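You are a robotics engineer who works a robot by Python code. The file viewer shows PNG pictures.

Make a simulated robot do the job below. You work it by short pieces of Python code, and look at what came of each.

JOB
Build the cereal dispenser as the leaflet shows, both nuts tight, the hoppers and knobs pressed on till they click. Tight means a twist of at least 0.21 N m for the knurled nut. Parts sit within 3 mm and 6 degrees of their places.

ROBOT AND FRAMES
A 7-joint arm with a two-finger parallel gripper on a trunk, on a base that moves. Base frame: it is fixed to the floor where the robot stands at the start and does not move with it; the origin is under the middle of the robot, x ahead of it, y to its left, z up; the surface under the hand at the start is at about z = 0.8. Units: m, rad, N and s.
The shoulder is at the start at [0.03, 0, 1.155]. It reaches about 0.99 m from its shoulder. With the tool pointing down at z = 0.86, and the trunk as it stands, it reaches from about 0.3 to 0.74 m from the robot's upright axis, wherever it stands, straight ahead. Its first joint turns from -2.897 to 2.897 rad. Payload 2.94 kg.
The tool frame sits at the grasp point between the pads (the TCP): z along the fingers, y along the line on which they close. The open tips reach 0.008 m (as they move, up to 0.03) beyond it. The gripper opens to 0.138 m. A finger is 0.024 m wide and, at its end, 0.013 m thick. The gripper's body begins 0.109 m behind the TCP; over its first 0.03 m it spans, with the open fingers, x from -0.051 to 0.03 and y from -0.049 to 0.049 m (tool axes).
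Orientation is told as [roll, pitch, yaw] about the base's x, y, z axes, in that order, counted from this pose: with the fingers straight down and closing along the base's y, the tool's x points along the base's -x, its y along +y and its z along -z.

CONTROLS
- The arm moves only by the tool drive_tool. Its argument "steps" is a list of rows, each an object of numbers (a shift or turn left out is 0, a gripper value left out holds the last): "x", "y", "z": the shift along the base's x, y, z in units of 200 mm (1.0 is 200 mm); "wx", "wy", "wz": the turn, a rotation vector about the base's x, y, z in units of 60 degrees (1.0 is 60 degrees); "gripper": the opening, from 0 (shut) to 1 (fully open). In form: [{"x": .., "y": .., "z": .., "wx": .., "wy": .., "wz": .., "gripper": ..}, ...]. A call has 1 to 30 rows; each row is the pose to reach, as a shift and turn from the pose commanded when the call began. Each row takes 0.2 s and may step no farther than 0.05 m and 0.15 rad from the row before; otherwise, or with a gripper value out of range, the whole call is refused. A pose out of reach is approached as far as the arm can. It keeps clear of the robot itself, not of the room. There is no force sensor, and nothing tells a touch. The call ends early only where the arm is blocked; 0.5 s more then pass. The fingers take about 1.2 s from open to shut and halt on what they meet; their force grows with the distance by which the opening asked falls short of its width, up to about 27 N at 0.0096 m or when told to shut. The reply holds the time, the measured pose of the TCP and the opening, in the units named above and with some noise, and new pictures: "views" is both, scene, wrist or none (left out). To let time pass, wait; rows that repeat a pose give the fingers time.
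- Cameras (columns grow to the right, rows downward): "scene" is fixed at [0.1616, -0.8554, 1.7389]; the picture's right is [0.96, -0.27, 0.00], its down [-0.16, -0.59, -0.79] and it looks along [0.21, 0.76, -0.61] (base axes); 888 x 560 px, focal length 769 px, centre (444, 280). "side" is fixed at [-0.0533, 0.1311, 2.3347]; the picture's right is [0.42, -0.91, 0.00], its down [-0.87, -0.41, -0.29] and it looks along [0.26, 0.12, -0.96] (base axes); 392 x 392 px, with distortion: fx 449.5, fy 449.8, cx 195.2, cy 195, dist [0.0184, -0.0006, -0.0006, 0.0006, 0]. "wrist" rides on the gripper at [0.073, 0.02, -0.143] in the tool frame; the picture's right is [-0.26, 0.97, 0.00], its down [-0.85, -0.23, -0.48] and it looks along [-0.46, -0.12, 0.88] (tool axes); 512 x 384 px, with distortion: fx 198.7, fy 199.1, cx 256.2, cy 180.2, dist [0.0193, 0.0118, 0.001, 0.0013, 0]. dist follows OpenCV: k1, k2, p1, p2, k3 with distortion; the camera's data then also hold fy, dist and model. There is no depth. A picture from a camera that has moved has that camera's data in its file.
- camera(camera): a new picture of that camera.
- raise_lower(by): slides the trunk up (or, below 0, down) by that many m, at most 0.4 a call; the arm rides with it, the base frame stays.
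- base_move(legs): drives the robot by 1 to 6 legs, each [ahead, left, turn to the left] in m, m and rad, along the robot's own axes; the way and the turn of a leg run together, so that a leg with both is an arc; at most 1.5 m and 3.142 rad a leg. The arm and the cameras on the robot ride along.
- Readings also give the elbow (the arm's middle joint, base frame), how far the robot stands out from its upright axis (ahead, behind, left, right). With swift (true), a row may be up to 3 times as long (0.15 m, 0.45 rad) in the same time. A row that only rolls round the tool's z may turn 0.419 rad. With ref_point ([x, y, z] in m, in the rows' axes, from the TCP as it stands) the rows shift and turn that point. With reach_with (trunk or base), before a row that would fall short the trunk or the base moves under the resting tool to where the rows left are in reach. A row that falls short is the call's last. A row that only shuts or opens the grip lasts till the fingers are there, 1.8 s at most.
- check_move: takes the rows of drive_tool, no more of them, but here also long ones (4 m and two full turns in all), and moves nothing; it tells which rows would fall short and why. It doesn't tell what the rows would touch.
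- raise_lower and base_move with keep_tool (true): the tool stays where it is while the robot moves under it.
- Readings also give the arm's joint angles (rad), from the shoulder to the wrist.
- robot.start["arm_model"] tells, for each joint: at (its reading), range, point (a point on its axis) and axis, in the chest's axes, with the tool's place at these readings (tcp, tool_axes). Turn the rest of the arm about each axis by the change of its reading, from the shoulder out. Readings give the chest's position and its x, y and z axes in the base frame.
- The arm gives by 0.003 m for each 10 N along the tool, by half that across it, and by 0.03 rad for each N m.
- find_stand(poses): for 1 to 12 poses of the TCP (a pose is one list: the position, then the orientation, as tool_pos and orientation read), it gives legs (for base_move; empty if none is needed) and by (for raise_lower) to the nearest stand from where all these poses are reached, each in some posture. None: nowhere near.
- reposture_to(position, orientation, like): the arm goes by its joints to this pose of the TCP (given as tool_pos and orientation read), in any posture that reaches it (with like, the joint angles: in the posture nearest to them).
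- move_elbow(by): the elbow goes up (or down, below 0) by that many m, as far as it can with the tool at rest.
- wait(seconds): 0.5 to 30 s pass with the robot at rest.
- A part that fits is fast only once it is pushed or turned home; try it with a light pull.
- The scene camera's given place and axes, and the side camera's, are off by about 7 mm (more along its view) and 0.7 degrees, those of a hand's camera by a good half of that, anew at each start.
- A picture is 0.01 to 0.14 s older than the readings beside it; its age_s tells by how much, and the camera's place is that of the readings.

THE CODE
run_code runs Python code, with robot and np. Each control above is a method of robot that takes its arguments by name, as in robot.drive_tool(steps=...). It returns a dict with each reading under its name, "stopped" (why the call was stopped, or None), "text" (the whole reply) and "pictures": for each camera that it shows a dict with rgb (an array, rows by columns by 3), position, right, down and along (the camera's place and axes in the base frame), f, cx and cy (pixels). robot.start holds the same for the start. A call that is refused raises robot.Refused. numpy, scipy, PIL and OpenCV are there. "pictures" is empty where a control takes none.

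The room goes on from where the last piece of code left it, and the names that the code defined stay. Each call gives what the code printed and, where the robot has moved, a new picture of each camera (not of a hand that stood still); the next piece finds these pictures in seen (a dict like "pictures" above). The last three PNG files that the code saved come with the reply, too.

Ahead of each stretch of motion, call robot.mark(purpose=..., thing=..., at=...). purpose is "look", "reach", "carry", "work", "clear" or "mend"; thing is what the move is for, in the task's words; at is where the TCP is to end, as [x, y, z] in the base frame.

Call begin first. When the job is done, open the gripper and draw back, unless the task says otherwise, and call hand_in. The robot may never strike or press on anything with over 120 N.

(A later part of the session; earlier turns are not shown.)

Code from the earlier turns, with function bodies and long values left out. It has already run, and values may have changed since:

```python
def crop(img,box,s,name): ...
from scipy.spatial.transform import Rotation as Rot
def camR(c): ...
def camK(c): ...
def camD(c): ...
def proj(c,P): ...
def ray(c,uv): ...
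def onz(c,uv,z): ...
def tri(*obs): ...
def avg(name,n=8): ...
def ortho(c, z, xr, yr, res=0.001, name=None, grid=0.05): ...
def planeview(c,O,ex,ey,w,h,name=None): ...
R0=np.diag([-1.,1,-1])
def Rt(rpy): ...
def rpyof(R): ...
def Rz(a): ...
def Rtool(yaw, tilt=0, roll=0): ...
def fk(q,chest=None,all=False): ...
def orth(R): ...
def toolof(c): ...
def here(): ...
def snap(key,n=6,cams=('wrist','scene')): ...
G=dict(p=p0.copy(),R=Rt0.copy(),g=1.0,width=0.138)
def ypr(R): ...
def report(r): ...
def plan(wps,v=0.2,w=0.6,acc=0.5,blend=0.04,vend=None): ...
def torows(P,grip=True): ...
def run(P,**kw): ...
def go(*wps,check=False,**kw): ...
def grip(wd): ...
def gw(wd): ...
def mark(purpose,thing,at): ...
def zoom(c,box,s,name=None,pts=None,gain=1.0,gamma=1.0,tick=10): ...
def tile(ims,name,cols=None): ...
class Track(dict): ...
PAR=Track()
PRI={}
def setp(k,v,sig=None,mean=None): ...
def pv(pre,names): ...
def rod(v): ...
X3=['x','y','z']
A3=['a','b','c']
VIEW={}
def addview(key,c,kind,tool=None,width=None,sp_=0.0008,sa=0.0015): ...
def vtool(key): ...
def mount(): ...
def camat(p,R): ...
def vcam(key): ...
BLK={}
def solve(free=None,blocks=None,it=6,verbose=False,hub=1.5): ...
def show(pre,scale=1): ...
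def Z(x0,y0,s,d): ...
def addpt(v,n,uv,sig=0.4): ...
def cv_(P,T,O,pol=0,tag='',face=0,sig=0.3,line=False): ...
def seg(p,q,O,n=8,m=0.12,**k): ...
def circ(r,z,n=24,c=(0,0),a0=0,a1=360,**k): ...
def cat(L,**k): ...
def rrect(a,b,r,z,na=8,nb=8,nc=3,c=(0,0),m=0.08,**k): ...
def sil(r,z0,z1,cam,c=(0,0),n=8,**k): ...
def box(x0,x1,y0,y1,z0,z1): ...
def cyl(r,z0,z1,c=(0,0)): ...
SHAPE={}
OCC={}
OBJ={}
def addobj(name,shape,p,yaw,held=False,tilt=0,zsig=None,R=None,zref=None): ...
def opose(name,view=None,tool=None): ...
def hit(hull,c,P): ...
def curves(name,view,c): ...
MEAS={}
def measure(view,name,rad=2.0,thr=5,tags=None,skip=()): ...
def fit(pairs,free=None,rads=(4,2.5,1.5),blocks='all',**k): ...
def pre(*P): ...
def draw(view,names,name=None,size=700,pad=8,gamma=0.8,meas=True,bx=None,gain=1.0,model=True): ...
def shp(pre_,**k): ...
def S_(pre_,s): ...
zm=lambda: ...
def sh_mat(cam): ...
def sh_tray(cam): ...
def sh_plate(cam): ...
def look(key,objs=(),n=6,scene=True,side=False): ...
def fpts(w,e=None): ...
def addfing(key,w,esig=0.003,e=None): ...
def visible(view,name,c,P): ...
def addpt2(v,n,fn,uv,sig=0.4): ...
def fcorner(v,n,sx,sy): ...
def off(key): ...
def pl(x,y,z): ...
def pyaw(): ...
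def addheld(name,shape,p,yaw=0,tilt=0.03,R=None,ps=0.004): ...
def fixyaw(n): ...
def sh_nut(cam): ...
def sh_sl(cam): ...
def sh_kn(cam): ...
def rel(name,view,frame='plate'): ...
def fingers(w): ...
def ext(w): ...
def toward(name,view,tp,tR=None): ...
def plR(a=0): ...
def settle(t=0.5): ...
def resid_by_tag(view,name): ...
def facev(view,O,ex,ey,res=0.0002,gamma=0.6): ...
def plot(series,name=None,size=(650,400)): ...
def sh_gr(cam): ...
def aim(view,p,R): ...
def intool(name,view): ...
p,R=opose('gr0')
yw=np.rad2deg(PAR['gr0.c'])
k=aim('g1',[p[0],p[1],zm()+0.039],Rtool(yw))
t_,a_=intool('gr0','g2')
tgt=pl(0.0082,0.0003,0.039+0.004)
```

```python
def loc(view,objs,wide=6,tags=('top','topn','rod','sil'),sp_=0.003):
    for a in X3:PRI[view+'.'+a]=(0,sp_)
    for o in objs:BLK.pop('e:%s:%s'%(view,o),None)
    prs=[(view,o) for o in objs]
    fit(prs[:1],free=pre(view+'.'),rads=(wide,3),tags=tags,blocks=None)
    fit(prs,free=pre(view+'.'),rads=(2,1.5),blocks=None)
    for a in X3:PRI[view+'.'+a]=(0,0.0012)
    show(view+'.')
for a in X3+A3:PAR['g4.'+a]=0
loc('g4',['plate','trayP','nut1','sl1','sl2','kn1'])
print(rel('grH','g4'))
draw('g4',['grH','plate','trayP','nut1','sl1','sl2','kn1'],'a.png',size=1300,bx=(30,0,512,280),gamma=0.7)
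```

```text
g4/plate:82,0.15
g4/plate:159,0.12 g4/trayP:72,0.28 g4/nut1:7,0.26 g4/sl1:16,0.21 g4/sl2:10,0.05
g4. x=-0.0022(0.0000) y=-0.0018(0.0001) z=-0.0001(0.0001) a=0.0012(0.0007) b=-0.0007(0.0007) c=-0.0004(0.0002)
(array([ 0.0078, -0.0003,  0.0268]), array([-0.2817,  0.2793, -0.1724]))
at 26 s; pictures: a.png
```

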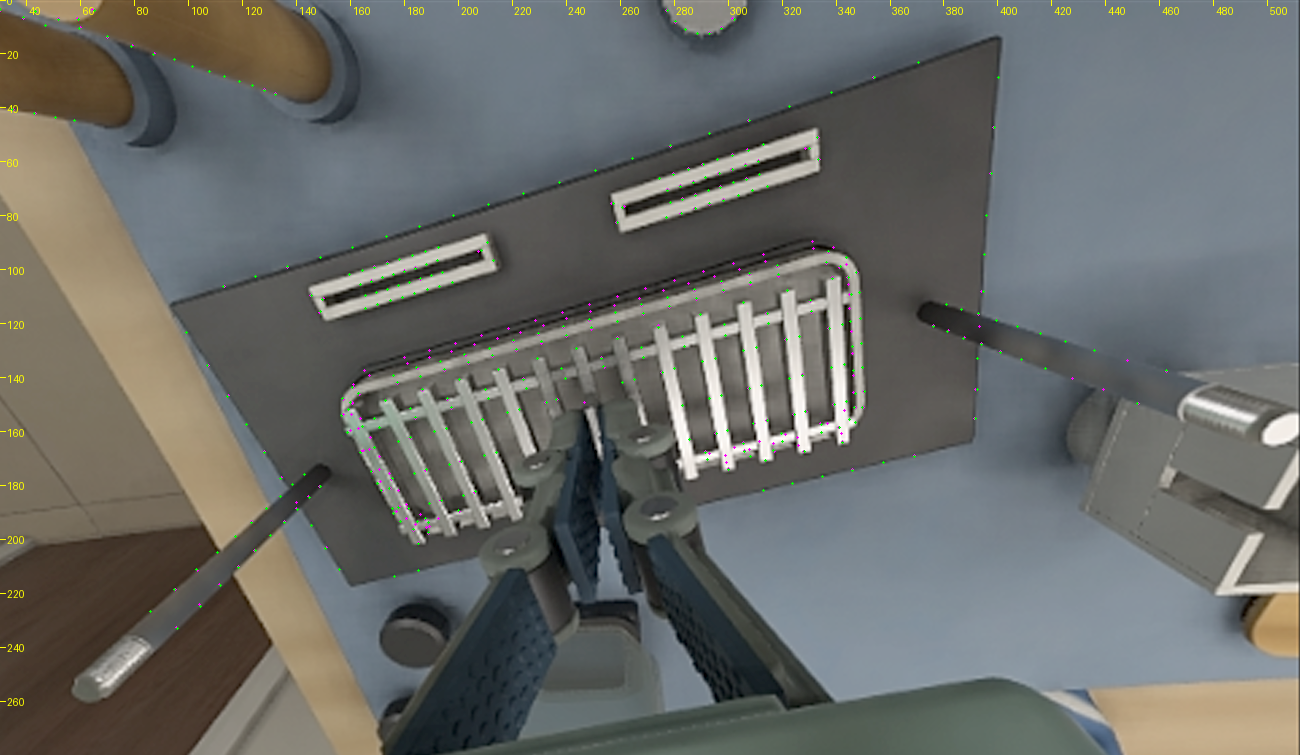

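```python
def look(key,objs=(),n=6,scene=True,side=False,contact=False,skip=('ridge','bot','tab'),quiet=True):
    cams=('wrist',)+(('scene',) if scene else ())+(('side',) if side else ())
    s=snap(key,n,cams);r=G['last']
    pc,Rc=s['tool'];ch=(np.array(r['chest position']),orth(np.array(r['chest axes']).T));pf,Rf=fk(r['joint angles'],ch);Rf=orth(Rf)
    pm=(pc+np.array(r['tool_pos'])+pf)/3;Rm=orth(Rc+Rt(r['orientation'])+Rf)
    s['est']=dict(cam=(pc,Rc),read=(np.array(r['tool_pos']),Rt(r['orientation'])),fk=(pf,Rf),cmd=(G['p'].copy(),G['R'].copy()),mean=(pm,Rm));s['q']=r['joint angles']
    print(key,'mean err',((pm-G['p'])*1000).round(1),np.rad2deg(Rot.from_matrix(Rm@G['R'].T).as_rotvec()).round(2))
    if not contact: pm=(pm+G['p'])/2
    addview(key,s['wrist'],'wrist',(pm,Rm),G['width'],sp_=0.001);VIEW[key]['objs']=list(objs);VIEW[key]['skip']=skip
    for cm,suf in(('scene','S'),('side','D')):
        if cm in s: addview(key+suf,s[cm],cm);VIEW[key+suf].update(tk=key,objs=list(objs),skip=skip)
    return s
k=toward('grH','g4',pl(0.0082,0.0003,0.0035),plR(0))
mark('carry','grate',k['p'])
go(dict(p=k['p']+[0,0,0.015],R=k['R']),k,v=0.04,blend=0.004)
s=look('g5',['grH'],contact=True)
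loc('g5',['plate','sl1','sl2','kn1'],wide=4)
addheld('grH2','grate',pv('grH.',X3));fit([('g5','grH2')],free=pre('grH2.'),rads=(2.5,1.5));show('grH2.');print(rel('grH2','g5'))
```

```text
t 27.1 stop None | p [0.4964 0.0241 0.8658] ypr [28.59 -0.01  0.13] | err mm [0.9 0.7 2.7] deg [-0.17  0.24  0.02] | w 0.0038 | q [0.15, 0.813, -0.126, 1.609, 0.143, 0.73, -0.845] chest z 1.1557
g5 mean err [1.2 1.8 4. ] [-0.07  0.19  0.1 ]
g5/plate:82,0.16
g5/plate:157,0.15 g5/sl1:10,0.11 g5/sl2:3,0.18
g5. x=-0.0017(0.0000) y=-0.0018(0.0001) z=-0.0008(0.0001) a=0.0009(0.0007) b=-0.0015(0.0007) c=-0.0005(0.0003)
g5/grH2:109,0.13
grH2. x=0.0000(0.0001) y=-0.0000(0.0001) z=0.0386(0.0002) c=-0.0037(0.0018) a=-0.0026(0.0037) b=-0.0028(0.0081)
(array([0.008 , 0.0011, 0.0064]), array([ 0.1451, -0.3412,  0.0525]))
at 27 s; pictures: scene, wrist, side
```

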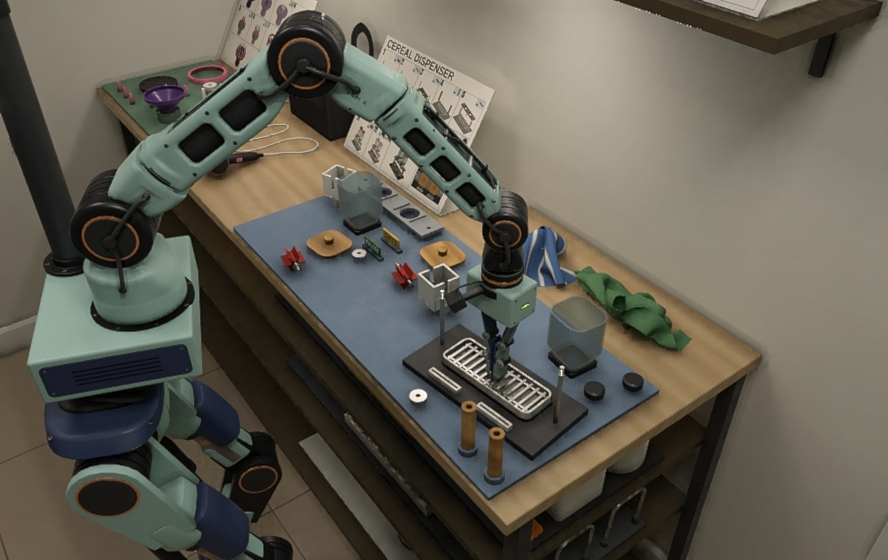

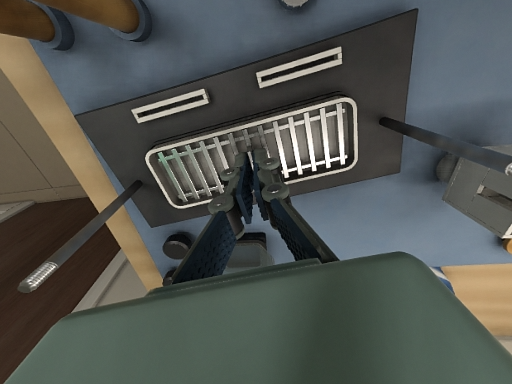

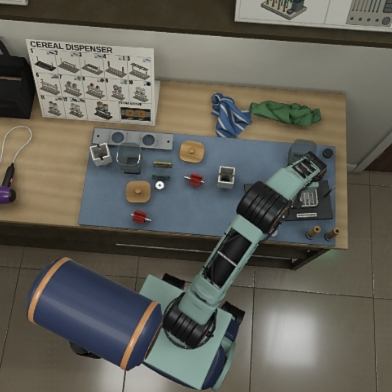

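```python
solve()
def release(w,dz=0.003):
    go(dict(p=G['p']+[0,0,dz],g=gw(w)),v=0.01)
mark('clear','grate',G['p']+[0,0,0.05])
release(0.016)
p,R=opose('sl1');print(p)
mark('reach','first sleeve',[p[0],p[1],0.906])
go(dict(p=G['p']+[0,0,0.11]),dict(p=[p[0],p[1],0.985],R=Rtool(-25),g=gw(0.065)),dict(p=[p[0],p[1],0.955]),v=0.2,blend=0.04)
s=look('a1',['sl1','sl2'])
loc('a1',['plate','sl1','sl2','nut1','trayP'],wide=4)
addobj('grP','grate',pl(0.008,0.001,0.0064),pyaw(),tilt=0.03);fit([('a1','grP'),('a1S','grP')],free=pre('grP'),rads=(2,1.5));print(rel('grP',None))
draw('a1',['plate','trayP','nut1','sl1','sl2','grP'],'a.png',size=1200,bx=(150,0,512,260),gamma=0.7)
```

```text
t 28.1 stop None | p [0.4955 0.0247 0.865 ] ypr [28.59 -0.06  0.23] | err mm [ 0.   1.3 -1.2] deg [-0.11  0.33  0.03] | w 0.016 | q [0.154, 0.812, -0.126, 1.613, 0.143, 0.728, -0.846] chest z 1.1546
[ 0.4112 -0.0948  0.8097]
t 31.3 stop None | p [ 0.4093 -0.094   0.9539] ypr [-25.1   -0.17   0.23] | err mm [-1.9  0.8 -1.1] deg [ 0.28  0.06 -0.1 ] | w 0.064 | q [0.208, 0.607, -0.408, 1.742, 0.309, 0.859, -0.319] chest z 1.1543
a1 mean err [-1.6  0.  -0.3] [ 0.28  0.04 -0.05]
a1/plate:42,0.19
a1/plate:89,0.11 a1/sl1:56,0.22 a1/sl2:40,0.13 a1/nut1:36,0.11 a1/trayP:74,0.07
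a1. x=-0.0011(0.0001) y=0.0005(0.0001) z=-0.0003(0.0002) a=0.0001(0.0009) b=-0.0012(0.0007) c=0.0010(0.0004)
a1/grP:117,0.09 a1S/grP:94,0.25
(array([0.0084, 0.001 , 0.0061]), array([ 0.1738, -0.4018,  0.067 ]))
at 31 s; pictures: scene, wrist, side, a.png
```

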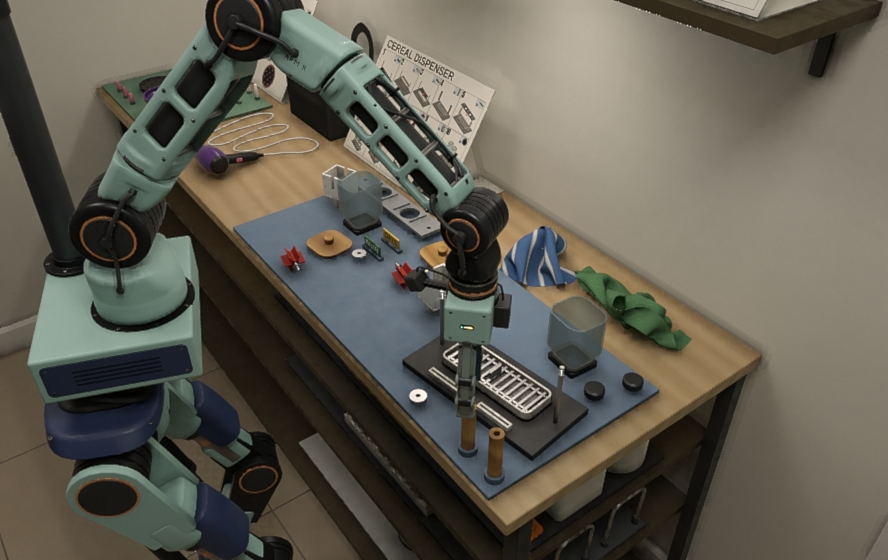

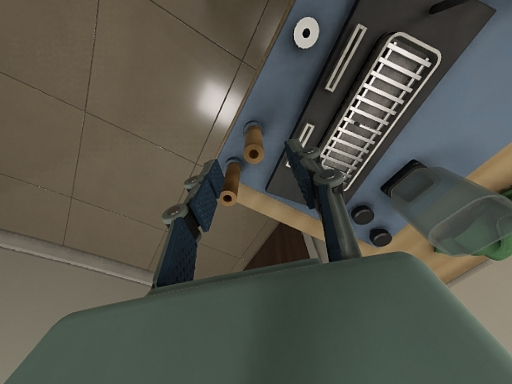

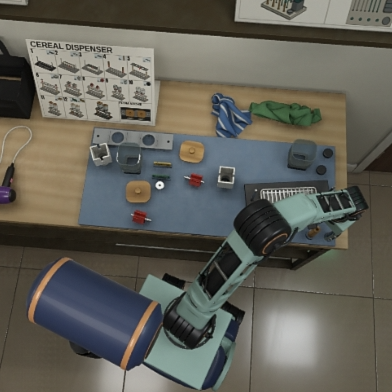

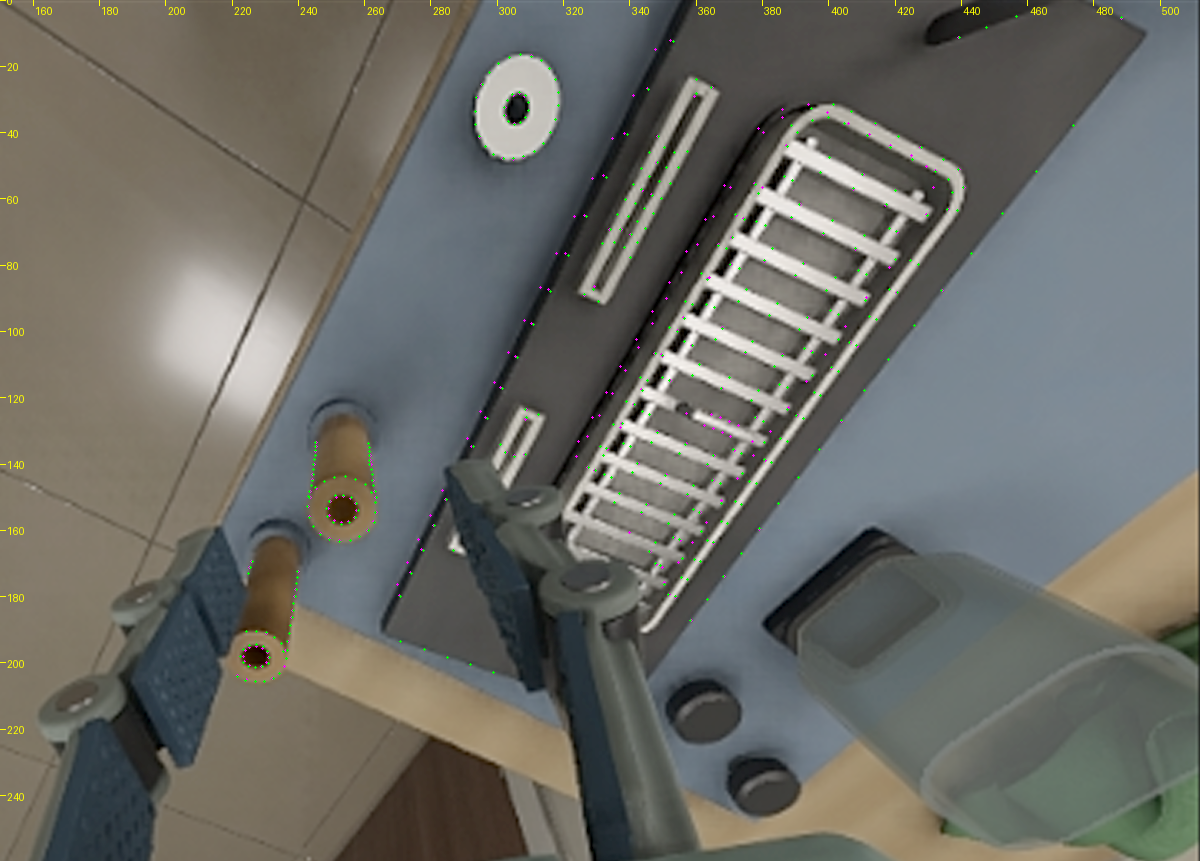

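```python
for v in ['w0','w1','d0','t4','t6','s0']:
    VIEW[v]['skip']=('ridge','bot');measure(v,'plate',1.5)
fit([('a1','kn1'),('a1','kn2'),('a1','mat'),('g5','kn1'),('g4','kn1')],rads=(2,1.5))
for k in['Z.','plate.','PL.','mount.','SL.','sl1.','a1.']:show(k)
p,R=opose('sl1')
k=aim('a1',[p[0],p[1],0.906],Rtool(-25))
mark('reach','first sleeve',k['p'])
go(dict(g=gw(0.05),**k),v=0.1)
s=look('a2',['sl1','sl2'])
loc('a2',['plate','sl1','sl2','nut1','trayP'],wide=3);t_,a_=intool('sl1','a2');print(t_,a_)
if np.abs(t_[:2]).max()<0.002 and len(MEAS['e:a2:sl1'][0])>30:
    grip(0);s=look('a3',['sl2'])
```

```text
a1/kn1:5,0.08 a1/kn2:9,0.08 a1/mat:14,0.20
Z. mat=0.8098(0.0006)
plate. x=0.4890(0.0004) y=0.0193(0.0004) z=0.0000(0.0000) c=0.4949(0.0008) a=0.0000(0.0000) b=0.0000(0.0000)
PL. a=0.0697(0.0001) b=0.1474(0.0002) h=0.0119(0.0003) rx=0.0081(0.0001) ry=0.1279(0.0001) rh=0.1213(0.0030) rr=0.0039(0.0000) sx=-0.0559(0.0001) sy=0.0560(0.0001) sa=0.0058(0.0000) sb=0.0336(0.0001) sh=0.0095(0.0001) st=0.0039(0.0000) gx=0.0070(0.0030) ga=0.0370(0.0030) gb=0.1000(0.0030) gr=0.0150(0.0030) gh=0.0020(0.0010)
mount. x=-0.0018(0.0002) y=0.0009(0.0002) z=-0.0039(0.0005) a=0.0016(0.0009) b=0.0049(0.0008) c=0.0019(0.0007) f=0.0005(0.0007) cx=-0.3811(0.1402) cy=-0.4155(0.1768)
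SL. r=0.0109(0.0000) h=0.0944(0.0004) ri=0.0049(0.0001)
sl1. x=0.4114(0.0004) y=-0.0951(0.0005) z=0.0000(0.0000) c=0.0000(0.0000) a=0.0000(0.0000) b=0.0000(0.0000)
a1. x=-0.0010(0.0004) y=0.0004(0.0004) z=-0.0002(0.0004) a=0.0004(0.0010) b=-0.0008(0.0009) c=0.0008(0.0007)
t 32.8 stop None | p [ 0.4117 -0.0948  0.9061] ypr [-25.17   0.04  -0.37] | err mm [-1.5  0.7 -0.3] deg [-0.05  0.12 -0.17] | w 0.0499 | q [0.227, 0.691, -0.374, 1.758, 0.34, 0.752, -0.335] chest z 1.1543
a2 mean err [-1.2  0.1  0.8] [-0.06 -0.02 -0.11]
a2/plate:33,0.05
a2/plate:72,0.14 a2/sl1:56,0.16 a2/sl2:21,0.09 a2/nut1:31,0.11 a2/trayP:70,0.04
a2. x=-0.0007(0.0001) y=0.0011(0.0001) z=-0.0002(0.0002) a=0.0016(0.0008) b=-0.0011(0.0006) c=0.0013(0.0005)
[ 0.0005 -0.0005  0.0968] [25.0337  0.0801  0.276 ]
t 33.6 stop None | p [ 0.4116 -0.0949  0.9061] ypr [-25.17   0.02  -0.38] | err mm [-1.6  0.6 -0.3] deg [-0.05  0.13 -0.17] | w 0.022 | q [0.227, 0.691, -0.374, 1.758, 0.34, 0.752, -0.335] chest z 1.1543
a3 mean err [-1.3  0.1  0.8] [-0.07 -0.02 -0.11]
at 34 s; pictures: scene, wrist, side
```

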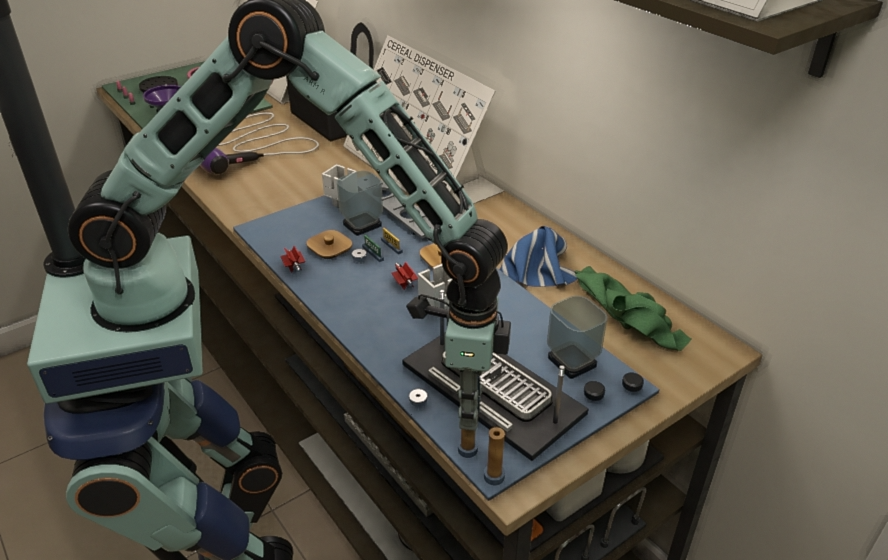

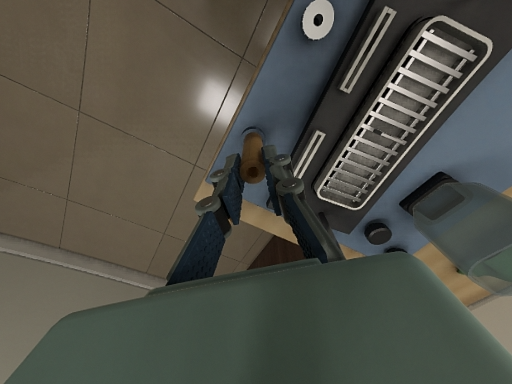

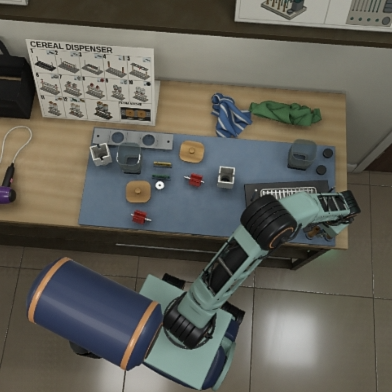

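```python
shp('PL',tl=0.018,tr=(0.004,0.0005))
def sh_tips(cam):
    h,rx,ry,rh,tr,tl=S_('PL','h rx ry rh tr tl');L=[]
    for s in(1,-1): L+=[circ(tr,h+rh,12,(rx,s*ry),tag='tiptop',sig=0.5),sil(tr,h+rh-tl+0.002,h+rh-0.001,cam,(rx,s*ry),5,tag='thread',sig=0.6)]
    return L
SHAPE['tips']=sh_tips;OBJ['tips']=dict(OBJ['plate'],shape='tips',alias='plate')
_op=opose
def opose(name,view=None,tool=None): return _op(OBJ[name].get('alias',name),view,tool)
fit([('g4','tips'),('g5','tips'),('s0','tips'),('w0','tips')],free=lambda k:k in('PL.rh','PL.tr'),rads=(3,2,1.5));show('PL.')
tile([draw('g4',['tips'],size=330,bx=(460,135,512,175)),draw('g4',['tips'],size=330,bx=(48,228,100,268)),draw('g5',['tips'],size=330,bx=(12,255,64,298)),draw('s0',['tips'],size=330,bx=(548,358,576,386))],'a.png')
rodL=lambda z=0:pl(PAR['PL.rx'],PAR['PL.ry'],z)
rodR=lambda z=0:pl(PAR['PL.rx'],-PAR['PL.ry'],z)
tip=rodL(PAR['PL.rh']);print(tip)
dp,dR=off('a2');hv=tip+[0,0,0.099+0.009]
mark('carry','first sleeve',rodL(0.099))
go(dict(p=[G['p'][0],G['p'][1],1.065],v=0.15),dict(p=[hv[0],hv[1],1.07],R=Rtool(-25)),dict(p=hv,v=0.08),v=0.2,blend=0.06)
s=look('a4')
```

```text
g4/tips:28,0.75 g5/tips:15,0.83 s0/tips:44,0.24 w0/tips:22,0.40
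PL. a=0.0697(0.0001) b=0.1474(0.0002) h=0.0119(0.0003) rx=0.0081(0.0001) ry=0.1279(0.0001) rh=0.1192(0.0001) rr=0.0039(0.0000) sx=-0.0559(0.0001) sy=0.0560(0.0001) sa=0.0058(0.0000) sb=0.0336(0.0001) sh=0.0095(0.0001) st=0.0039(0.0000) gx=0.0070(0.0030) ga=0.0370(0.0030) gb=0.1000(0.0030) gr=0.0150(0.0030) gh=0.0020(0.0010) tl=0.0180(0.0000) tr=0.0034(0.0001)
[0.4353 0.1357 0.9408]
t 36.9 stop None | p [0.4343 0.1371 1.0481] ypr [-25.2   -0.36  -0.17] | err mm [-1.   1.4 -0.7] deg [-0.    0.39 -0.2 ] | w 0.022 | q [-0.241, 0.356, -0.339, 1.805, 0.138, 1.007, 0.284] chest z 1.1543
a4 mean err [-0.8  0.4 -0. ] [ 0.    0.26 -0.11]
at 37 s; pictures: scene, wrist, side, a.png
```

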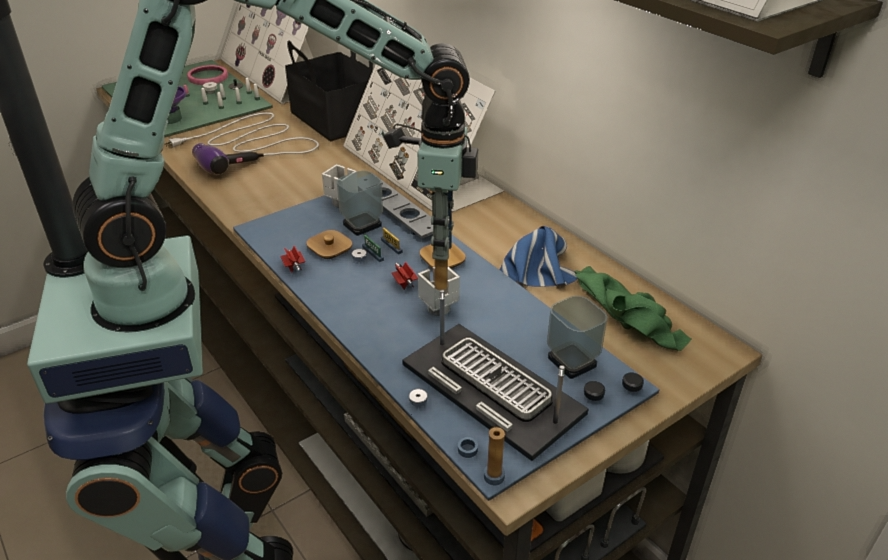

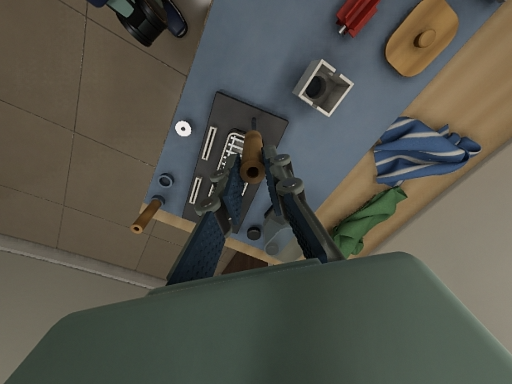

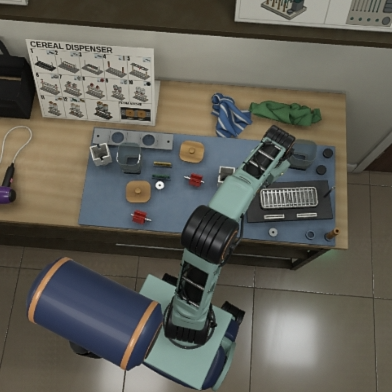

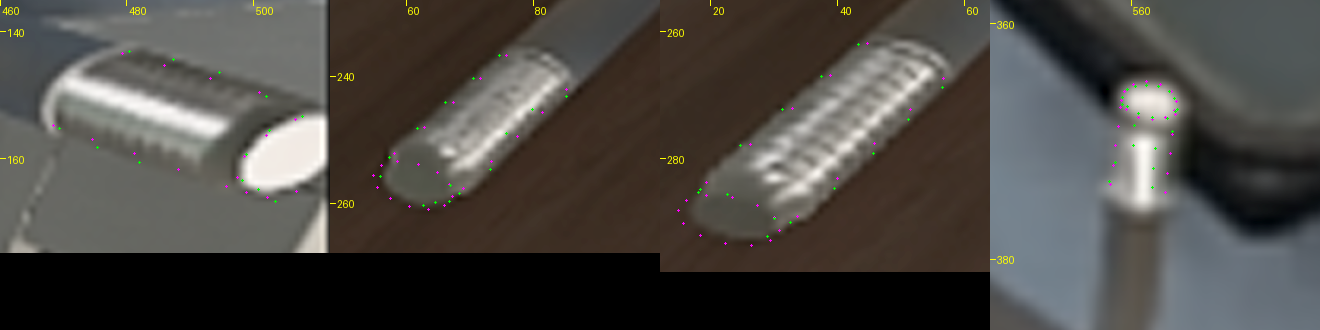

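```python
for k in list(BLK):
    if k.endswith(':tips'):BLK.pop(k)
shp('SL',L=0.097)
def sh_slH(cam):
    r,h,ri=S_('SL','r L ri');return [circ(r,h,20,pol=0,tag='top',sig=0.4),circ(ri,h,12,pol=-1,tag='hole'),sil(r,0.002,h-0.003,cam,n=24,tag='sil',sig=0.4),circ(r,0,28,face=1,tag='end',sig=0.5)]
SHAPE['sleeveH']=sh_slH;OCC['sleeveH']=lambda s:[] if s else [cyl(.012,0,.098)]
addheld('slH','sleeveH',[0.0005,0,0.099]);fixyaw('slH')
VIEW['a4']['objs']=['slH','sl2'];VIEW['a4S']['objs']=['slH','sl2']
loc('a4',['plate','sl2','nut1','trayP','mat','kn1'],wide=3)
fit([('a4','slH'),('a4S','slH'),('a4S','plate')],free=lambda k:k.startswith(('slH.','a4.')) or k=='SL.L',rads=(3,2,1.5))
show('slH.');show('SL.');show('a4.');print(rel('slH','a4'),PAR['PL.rx'],PAR['PL.ry'])
tile([draw('a4',['slH','plate'],size=700,bx=(220,105,290,190),gamma=0.6),draw('a4S',['slH','plate'],size=700,bx=(415,245,470,350))],'a.png')
```

```text
a4/plate:52,0.07
a4/plate:101,0.12 a4/sl2:56,0.06 a4/nut1:36,0.21 a4/trayP:20,0.06 a4/mat:35,0.34 a4/kn1:21,0.13
a4. x=-0.0002(0.0003) y=0.0013(0.0002) z=0.0001(0.0003) a=0.0002(0.0009) b=0.0004(0.0010) c=0.0008(0.0006)
a4/slH:67,0.16 a4S/slH:39,0.12 a4S/plate:165,0.15
slH. x=0.0002(0.0002) y=-0.0006(0.0002) z=0.0988(0.0005) c=0.0000(0.0000) a=-0.0093(0.0026) b=-0.0076(0.0053)
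SL. r=0.0109(0.0000) h=0.0944(0.0004) ri=0.0049(0.0001) L=0.0984(0.0011)
a4. x=0.0001(0.0002) y=0.0012(0.0002) z=0.0001(0.0002) a=0.0004(0.0008) b=0.0011(0.0009) c=0.0005(0.0005)
(array([0.0074, 0.1294, 0.1284]), array([-53.4255,  -0.1326,  -0.6453])) 0.008095248972849644 0.12789951027866295
at 37 s; pictures: a.png
```

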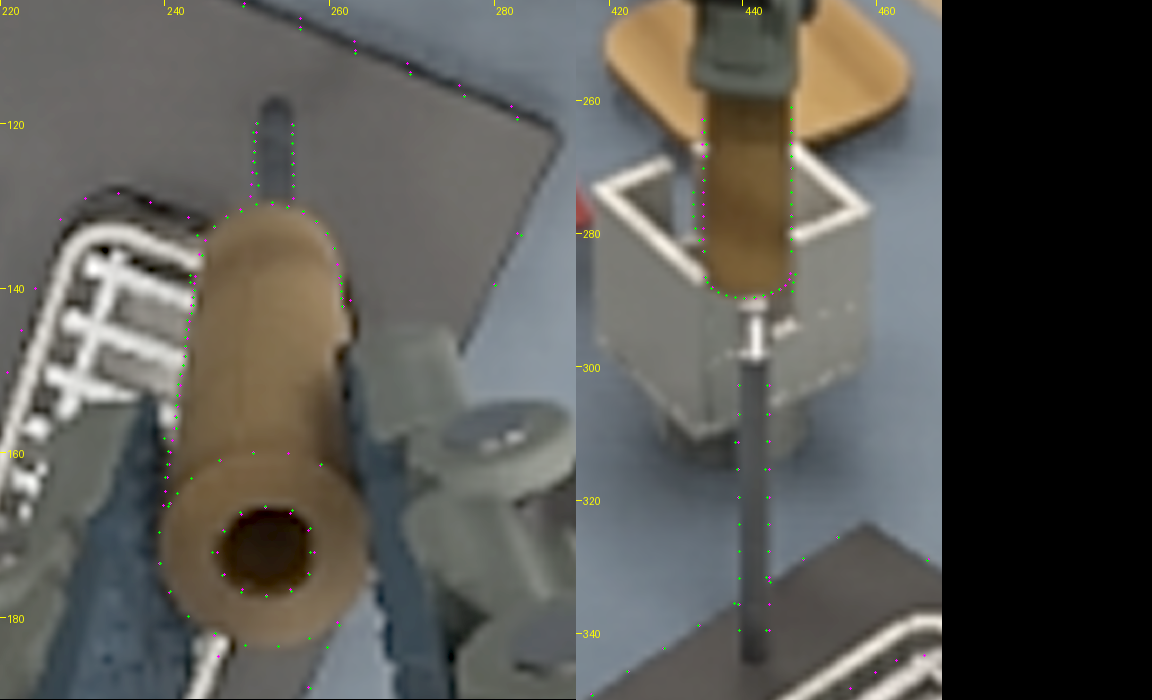

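```python
def upright(R):
    z=R[:,2];a=np.cross(z,[0,0,1]);return rod(a)@R
def merr():
    r=G['last'];pc,Rc=here();ch=(np.array(r['chest position']),orth(np.array(r['chest axes']).T));pf,Rf=fk(r['joint angles'],ch)
    return ((pc+np.array(r['tool_pos'])+pf)/3-G['p'])*1000
p,R=opose('slH','a4');k=toward('slH','a4',rodL(0),upright(R));e0=merr()
mark('carry','first sleeve',k['p'])
go(dict(p=k['p']+[0,0,0.124],R=k['R']),dict(p=k['p']+[0,0,0.104]),v=0.03,blend=0.002)
s=look('a5',['sl2'],contact=True);e=merr();print(e0,e)
addheld('slH2','sleeveH',pv('slH.',X3));fixyaw('slH2');fit([('a5','slH2'),('a5S','slH2')],free=pre('slH2.'),rads=(3,1.5));show('slH2.')
if e[2]-e0[2]<2.0 and abs(PAR['slH2.z']-PAR['slH.z'])<0.002:
    go(dict(p=k['p']+[0,0,0.02],v=0.12),dict(p=k['p']+[0,0,0.0],v=0.04),blend=0);s=look('a6',['sl2'],contact=True)
```

```text
t 38.4 stop None | p [0.4361 0.1351 1.0226] ypr [-25.03  -0.4    0.31] | err mm [-0.4  1.5 -1.7] deg [-0.19  0.39 -0.03] | w 0.022 | q [-0.25, 0.396, -0.361, 1.831, 0.18, 0.949, 0.244] chest z 1.1541
a5 mean err [-0.2  1.  -0.4] [-0.12  0.32 -0.  ]
[-0.8469  0.3835 -0.0021] [-0.1509  1.0317 -0.4424]
a5/slH2:66,0.12 a5S/slH2:37,0.10
slH2. x=0.0004(0.0002) y=-0.0005(0.0002) z=0.0980(0.0004) c=0.0000(0.0000) a=-0.0089(0.0022) b=-0.0087(0.0028)
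t 40.1 stop None | p [0.4356 0.1352 0.9207] ypr [-25.18  -0.02   0.49] | err mm [-0.8  1.6  0.4] deg [-0.19 -0.04 -0.18] | w 0.022 | q [-0.197, 0.567, -0.298, 1.913, 0.262, 0.695, 0.178] chest z 1.1541
a6 mean err [-0.9  1.3  0.8] [-0.19 -0.04 -0.11]
at 40 s; pictures: scene, wrist, side
```

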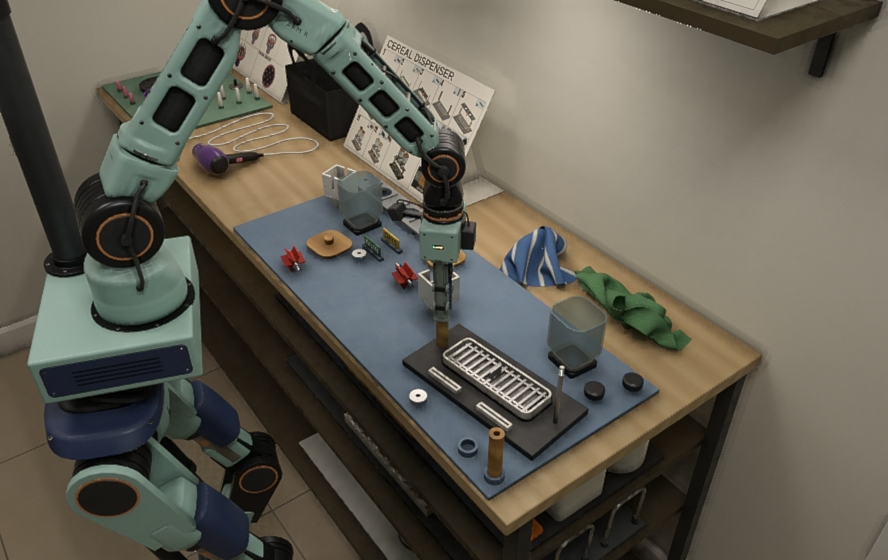

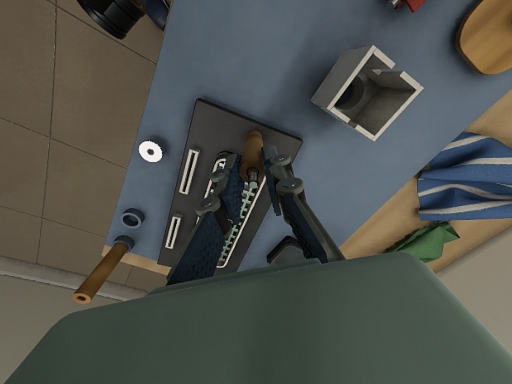

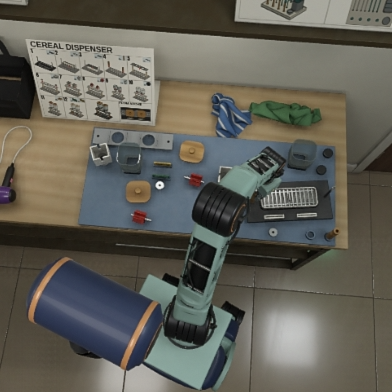

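```python
loc('a6',['plate','sl2','nut1','mat'],wide=3)
mark('clear','first sleeve',G['p']+[0,0,0.07])
release(0.04,0.002)
p,R=opose('sl2');print(p)
mark('reach','second sleeve',[p[0],p[1],0.906])
go(dict(p=G['p']+[0,0,0.085],g=gw(0.05)),dict(p=[p[0],p[1],0.995],R=Rtool(-25),g=gw(0.065)),dict(p=[p[0],p[1],0.955]),v=0.2,blend=0.03)
s=look('b1',['sl2'])
loc('b1',['plate','sl2','nut1','trayP','kn1','kn2'],wide=4);t_,a_=intool('sl2','b1');print(t_,a_)
draw('b1',['plate','trayP','nut1','sl2','kn1','kn2'],'a.png',size=900,bx=(200,0,512,240),gamma=0.7)
```

```text
a6/plate:45,0.20
a6/plate:83,0.12 a6/sl2:56,0.06 a6/nut1:36,0.08 a6/mat:15,0.13
a6. x=-0.0002(0.0002) y=0.0001(0.0001) z=0.0002(0.0002) a=0.0014(0.0007) b=-0.0009(0.0011) c=0.0011(0.0005)
t 40.9 stop None | p [0.4359 0.1355 0.9223] ypr [-25.08   0.12   0.47] | err mm [-0.6  1.9 -0. ] deg [-0.26 -0.15 -0.09] | w 0.0398 | q [-0.199, 0.562, -0.3, 1.913, 0.26, 0.698, 0.18] chest z 1.1541
[ 0.4338 -0.1549  0.8098]
t 44.0 stop None | p [ 0.435  -0.1535  0.955 ] ypr [-25.04  -0.19  -0.08] | err mm [ 1.2  1.4 -0. ] deg [ 0.01  0.21 -0.04] | w 0.0638 | q [0.332, 0.723, -0.374, 1.522, 0.298, 0.958, -0.356] chest z 1.1541
b1 mean err [ 0.6  0.7 -0.1] [ 0.07  0.24 -0.04]
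b1/plate:38,0.05
b1/plate:86,0.13 b1/sl2:56,0.15 b1/trayP:79,0.06 b1/kn1:21,0.21 b1/kn2:21,0.13
b1. x=-0.0005(0.0001) y=0.0012(0.0001) z=-0.0000(0.0003) a=0.0016(0.0010) b=0.0003(0.0007) c=0.0010(0.0005)
[-0.0016 -0.0014  0.1452] [24.9874 -0.2585 -0.159 ]
at 44 s; pictures: scene, wrist, side, a.png
```

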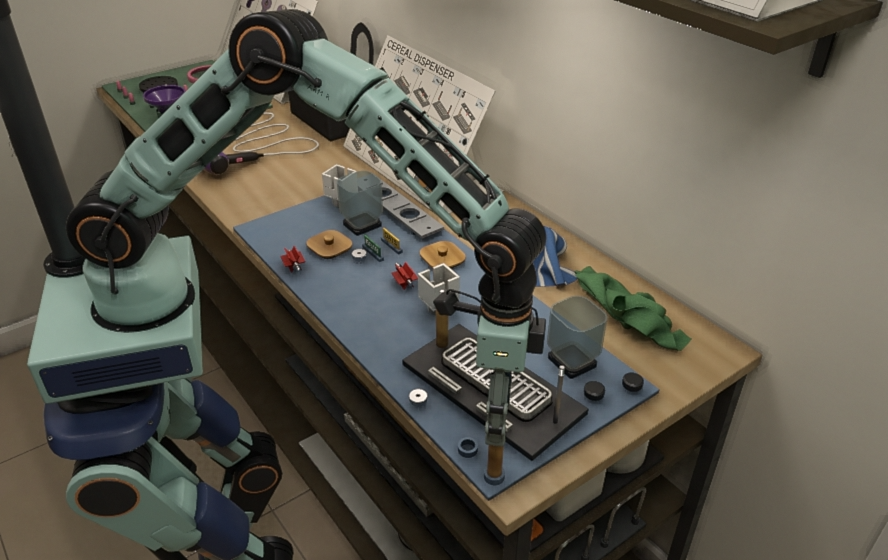

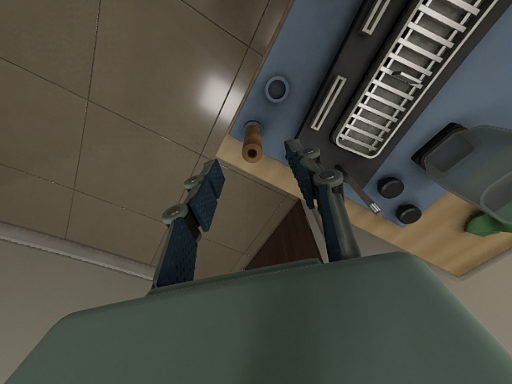

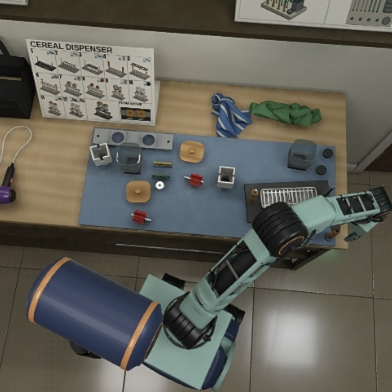

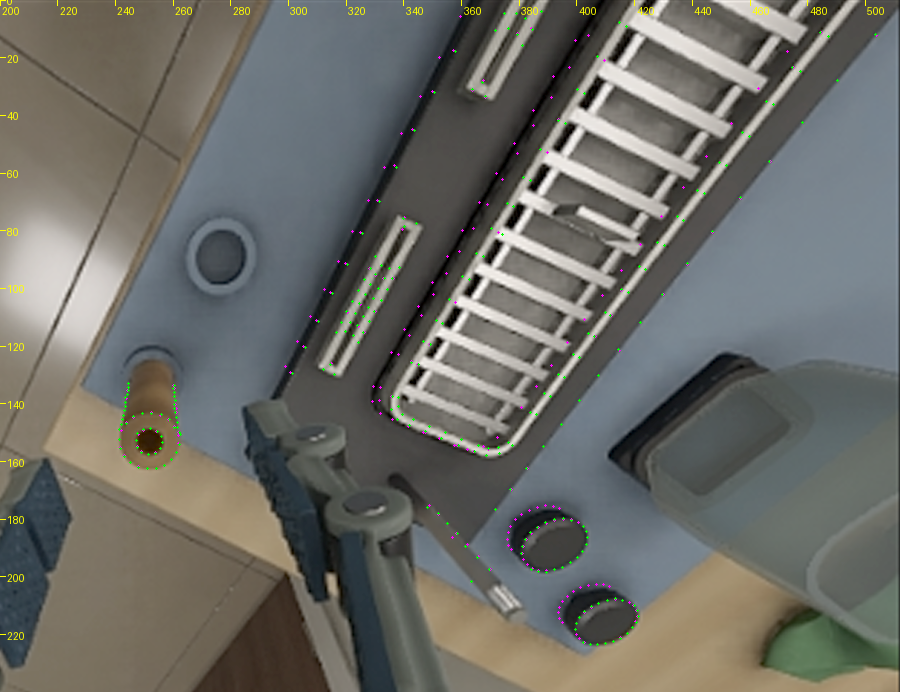

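```python
p,R=opose('sl2')
k=aim('b1',[p[0],p[1],0.9065],Rtool(-25))
mark('reach','second sleeve',k['p'])
go(dict(g=gw(0.05),**k),v=0.1)
s=look('b2',['sl2'])
loc('b2',['plate','sl2','trayP','kn1','kn2'],wide=3);t_,a_=intool('sl2','b2');print(t_,a_)
if np.abs(t_[:2]).max()<0.002 and len(MEAS['e:b2:sl2'][0])>30:
    grip(0)
    hv=rodR(PAR['PL.rh']+0.0988+0.009)
    mark('carry','second sleeve',rodR(0.099))
    go(dict(p=[G['p'][0],G['p'][1],1.07],v=0.15),dict(p=[hv[0],hv[1],1.07],R=Rtool(-25)),dict(p=hv,v=0.08),v=0.2,blend=0.06)
    s=look('b4',['slH'])
    addheld('slB','sleeveH',[t_[0],0,0.0988]);fixyaw('slB');VIEW['b4']['objs']=VIEW['b4S']['objs']=['slB']
    loc('b4',['plate','trayP','nut1','mat','kn1','kn2'],wide=3)
    fit([('b4','slB'),('b4S','slB'),('b4S','plate')],free=lambda k:k.startswith(('slB.','b4.')) or k=='SL.L',rads=(3,2,1.5))
    show('slB.');show('SL.');show('b4.');print(rel('slB','b4'),PAR['PL.rx'],PAR['PL.ry'])
    tile([draw('b4',['slB','plate'],size=600,bx=(220,105,290,190),gamma=0.6),draw('b4S',['slB','plate'],size=600,bx=(535,320,590,425))],'a.png')
```

```text
t 45.7 stop None | p [ 0.4341 -0.1561  0.9072] ypr [-25.11   0.42   0.12] | err mm [0.  0.4 0.6] deg [ 0.09 -0.18 -0.09] | w 0.0494 | q [0.356, 0.792, -0.342, 1.552, 0.328, 0.848, -0.382] chest z 1.1541
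b2 mean err [-0.4  0.4  0.2] [ 0.08 -0.18 -0.08]
b2/plate:46,0.08
b2/plate:87,0.14 b2/sl2:55,0.13 b2/trayP:69,0.05 b2/kn1:21,0.17 b2/kn2:21,0.14
b2. x=0.0001(0.0001) y=0.0010(0.0001) z=-0.0003(0.0002) a=0.0012(0.0009) b=-0.0008(0.0005) c=0.0017(0.0004)
[ 0.001  -0.      0.0966] [24.9982  0.4825  0.005 ]
t 46.5 stop None | p [ 0.434  -0.1561  0.907 ] ypr [-25.11   0.42   0.11] | err mm [-0.1  0.4  0.4] deg [ 0.09 -0.17 -0.09] | w 0.022 | q [0.356, 0.792, -0.342, 1.552, 0.328, 0.846, -0.384] chest z 1.1541
t 49.3 stop None | p [ 0.557  -0.0889  1.0476] ypr [-25.19   0.16  -0.01] | err mm [ 0.1  0.5 -1. ] deg [-0.07 -0.14 -0.19] | w 0.022 | q [0.225, 0.834, -0.344, 1.018, 0.262, 1.325, -0.087] chest z 1.1541
b4 mean err [-0.1  0.3 -0.9] [-0.01 -0.16 -0.16]
b4/plate:49,0.10
b4/plate:89,0.16 b4/trayP:70,0.13 b4/mat:25,0.37 b4/kn1:21,0.20 b4/kn2:22,0.22
b4. x=-0.0005(0.0003) y=0.0005(0.0003) z=-0.0011(0.0003) a=0.0001(0.0013) b=0.0007(0.0012) c=0.0019(0.0006)
b4/slB:65,0.21 b4S/slB:36,0.40 b4S/plate:151,0.14
slB. x=0.0007(0.0002) y=0.0000(0.0002) z=0.0996(0.0005) c=0.0000(0.0000) a=-0.0005(0.0024) b=0.0035(0.0031)
SL. r=0.0109(0.0000) h=0.0944(0.0004) ri=0.0049(0.0001) L=0.0984(0.0001)
b4. x=-0.0007(0.0002) y=0.0005(0.0003) z=-0.0012(0.0003) a=0.0001(0.0012) b=-0.0000(0.0010) c=0.0017(0.0006)
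(array([ 0.0076, -0.1265,  0.1257]), array([-53.4156,   0.0506,   0.038 ])) 0.008095248972849644 0.12789951027866295
at 49 s; pictures: scene, wrist, side, a.png
```

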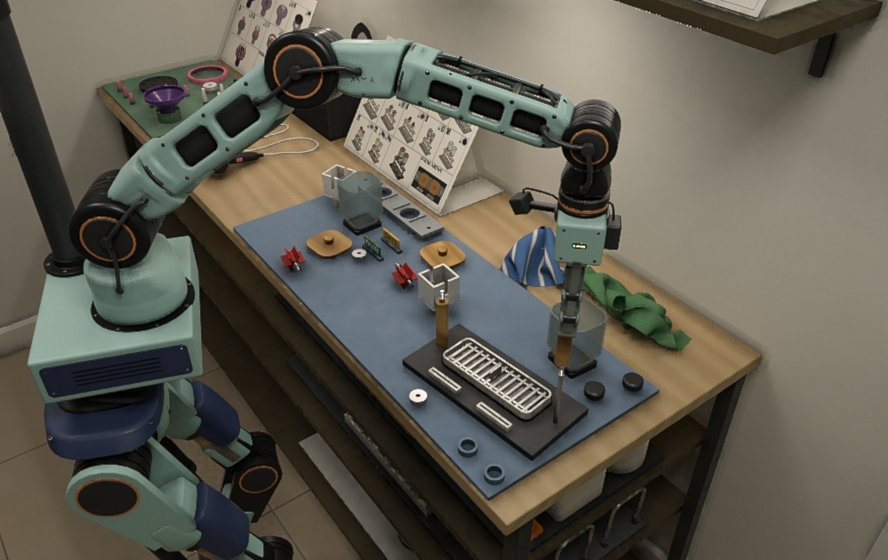

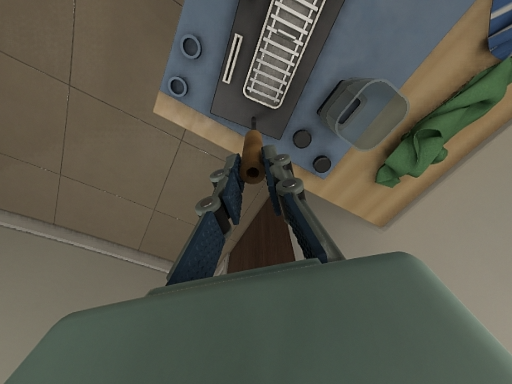

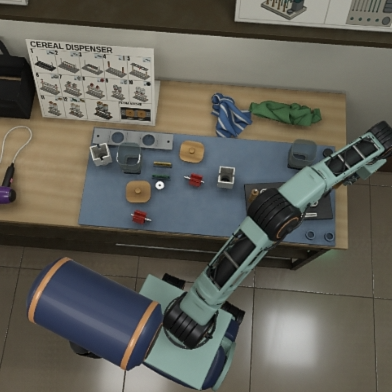

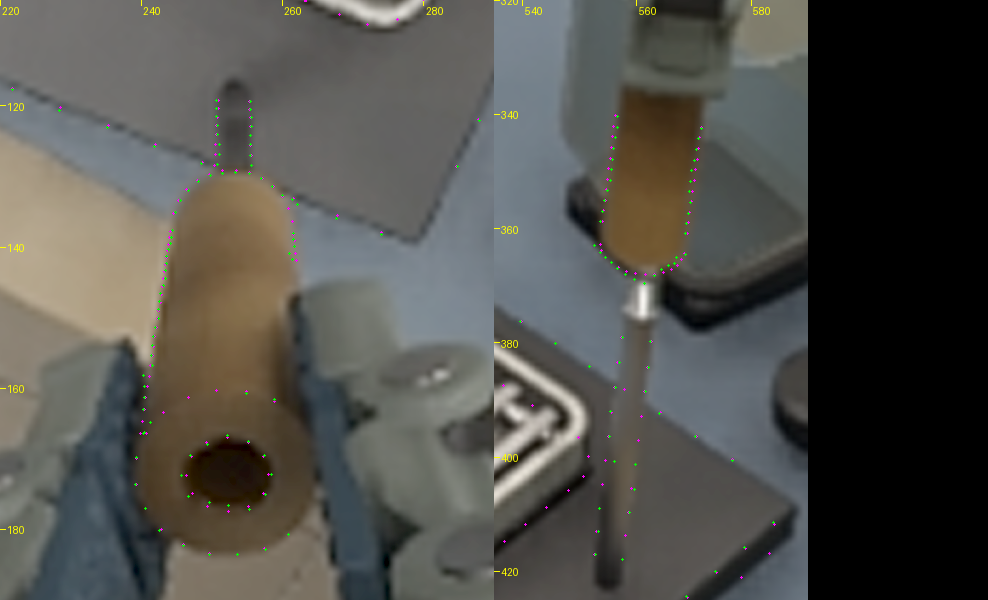

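```python
p,R=opose('slB','b4');k=toward('slB','b4',rodR(0),upright(R));e0=merr()
mark('carry','second sleeve',k['p'])
go(dict(p=k['p']+[0,0,0.123],R=k['R']),dict(p=k['p']+[0,0,0.104]),v=0.03,blend=0.002)
s=look('b5',[],contact=True);e=merr();print(e0,e)
addheld('slB2','sleeveH',pv('slB.',X3));fixyaw('slB2');fit([('b5','slB2'),('b5S','slB2')],free=pre('slB2.'),rads=(3,1.5));show('slB2.')
if e[2]-e0[2]<2.0 and abs(PAR['slB2.z']-PAR['slB.z'])<0.002:
    go(dict(p=k['p']+[0,0,0.02],v=0.12),dict(p=k['p']+[0,0,0.0],v=0.04),blend=0);s=look('b6',[],contact=True)
```

```text
t 50.5 stop None | p [ 0.5588 -0.0896  1.0266] ypr [-25.08   0.11  -0.02] | err mm [ 1.   0.8 -0.4] deg [-0.01 -0.06 -0.08] | w 0.022 | q [0.206, 0.86, -0.377, 1.038, 0.297, 1.288, -0.105] chest z 1.1548
b5 mean err [0.6 0.6 0.7] [ 0.04 -0.13 -0.05]
[-0.0969  0.3457 -0.9431] [0.6234 0.6212 0.7478]
b5/slB2:65,0.17 b5S/slB2:35,0.32
slB2. x=0.0010(0.0002) y=-0.0000(0.0002) z=0.0982(0.0004) c=0.0000(0.0000) a=-0.0050(0.0023) b=-0.0010(0.0028)
t 52.4 stop None | p [ 0.5576 -0.0894  0.9236] ypr [-25.13   0.06   0.04] | err mm [-0.2  1.   0.6] deg [ 0.07 -0.04 -0.13] | w 0.022 | q [0.213, 0.969, -0.34, 1.136, 0.318, 1.082, -0.127] chest z 1.1548
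b6 mean err [0.5 0.8 1.8] [ 0.07 -0.12 -0.03]
at 52 s; pictures: scene, wrist, side
```

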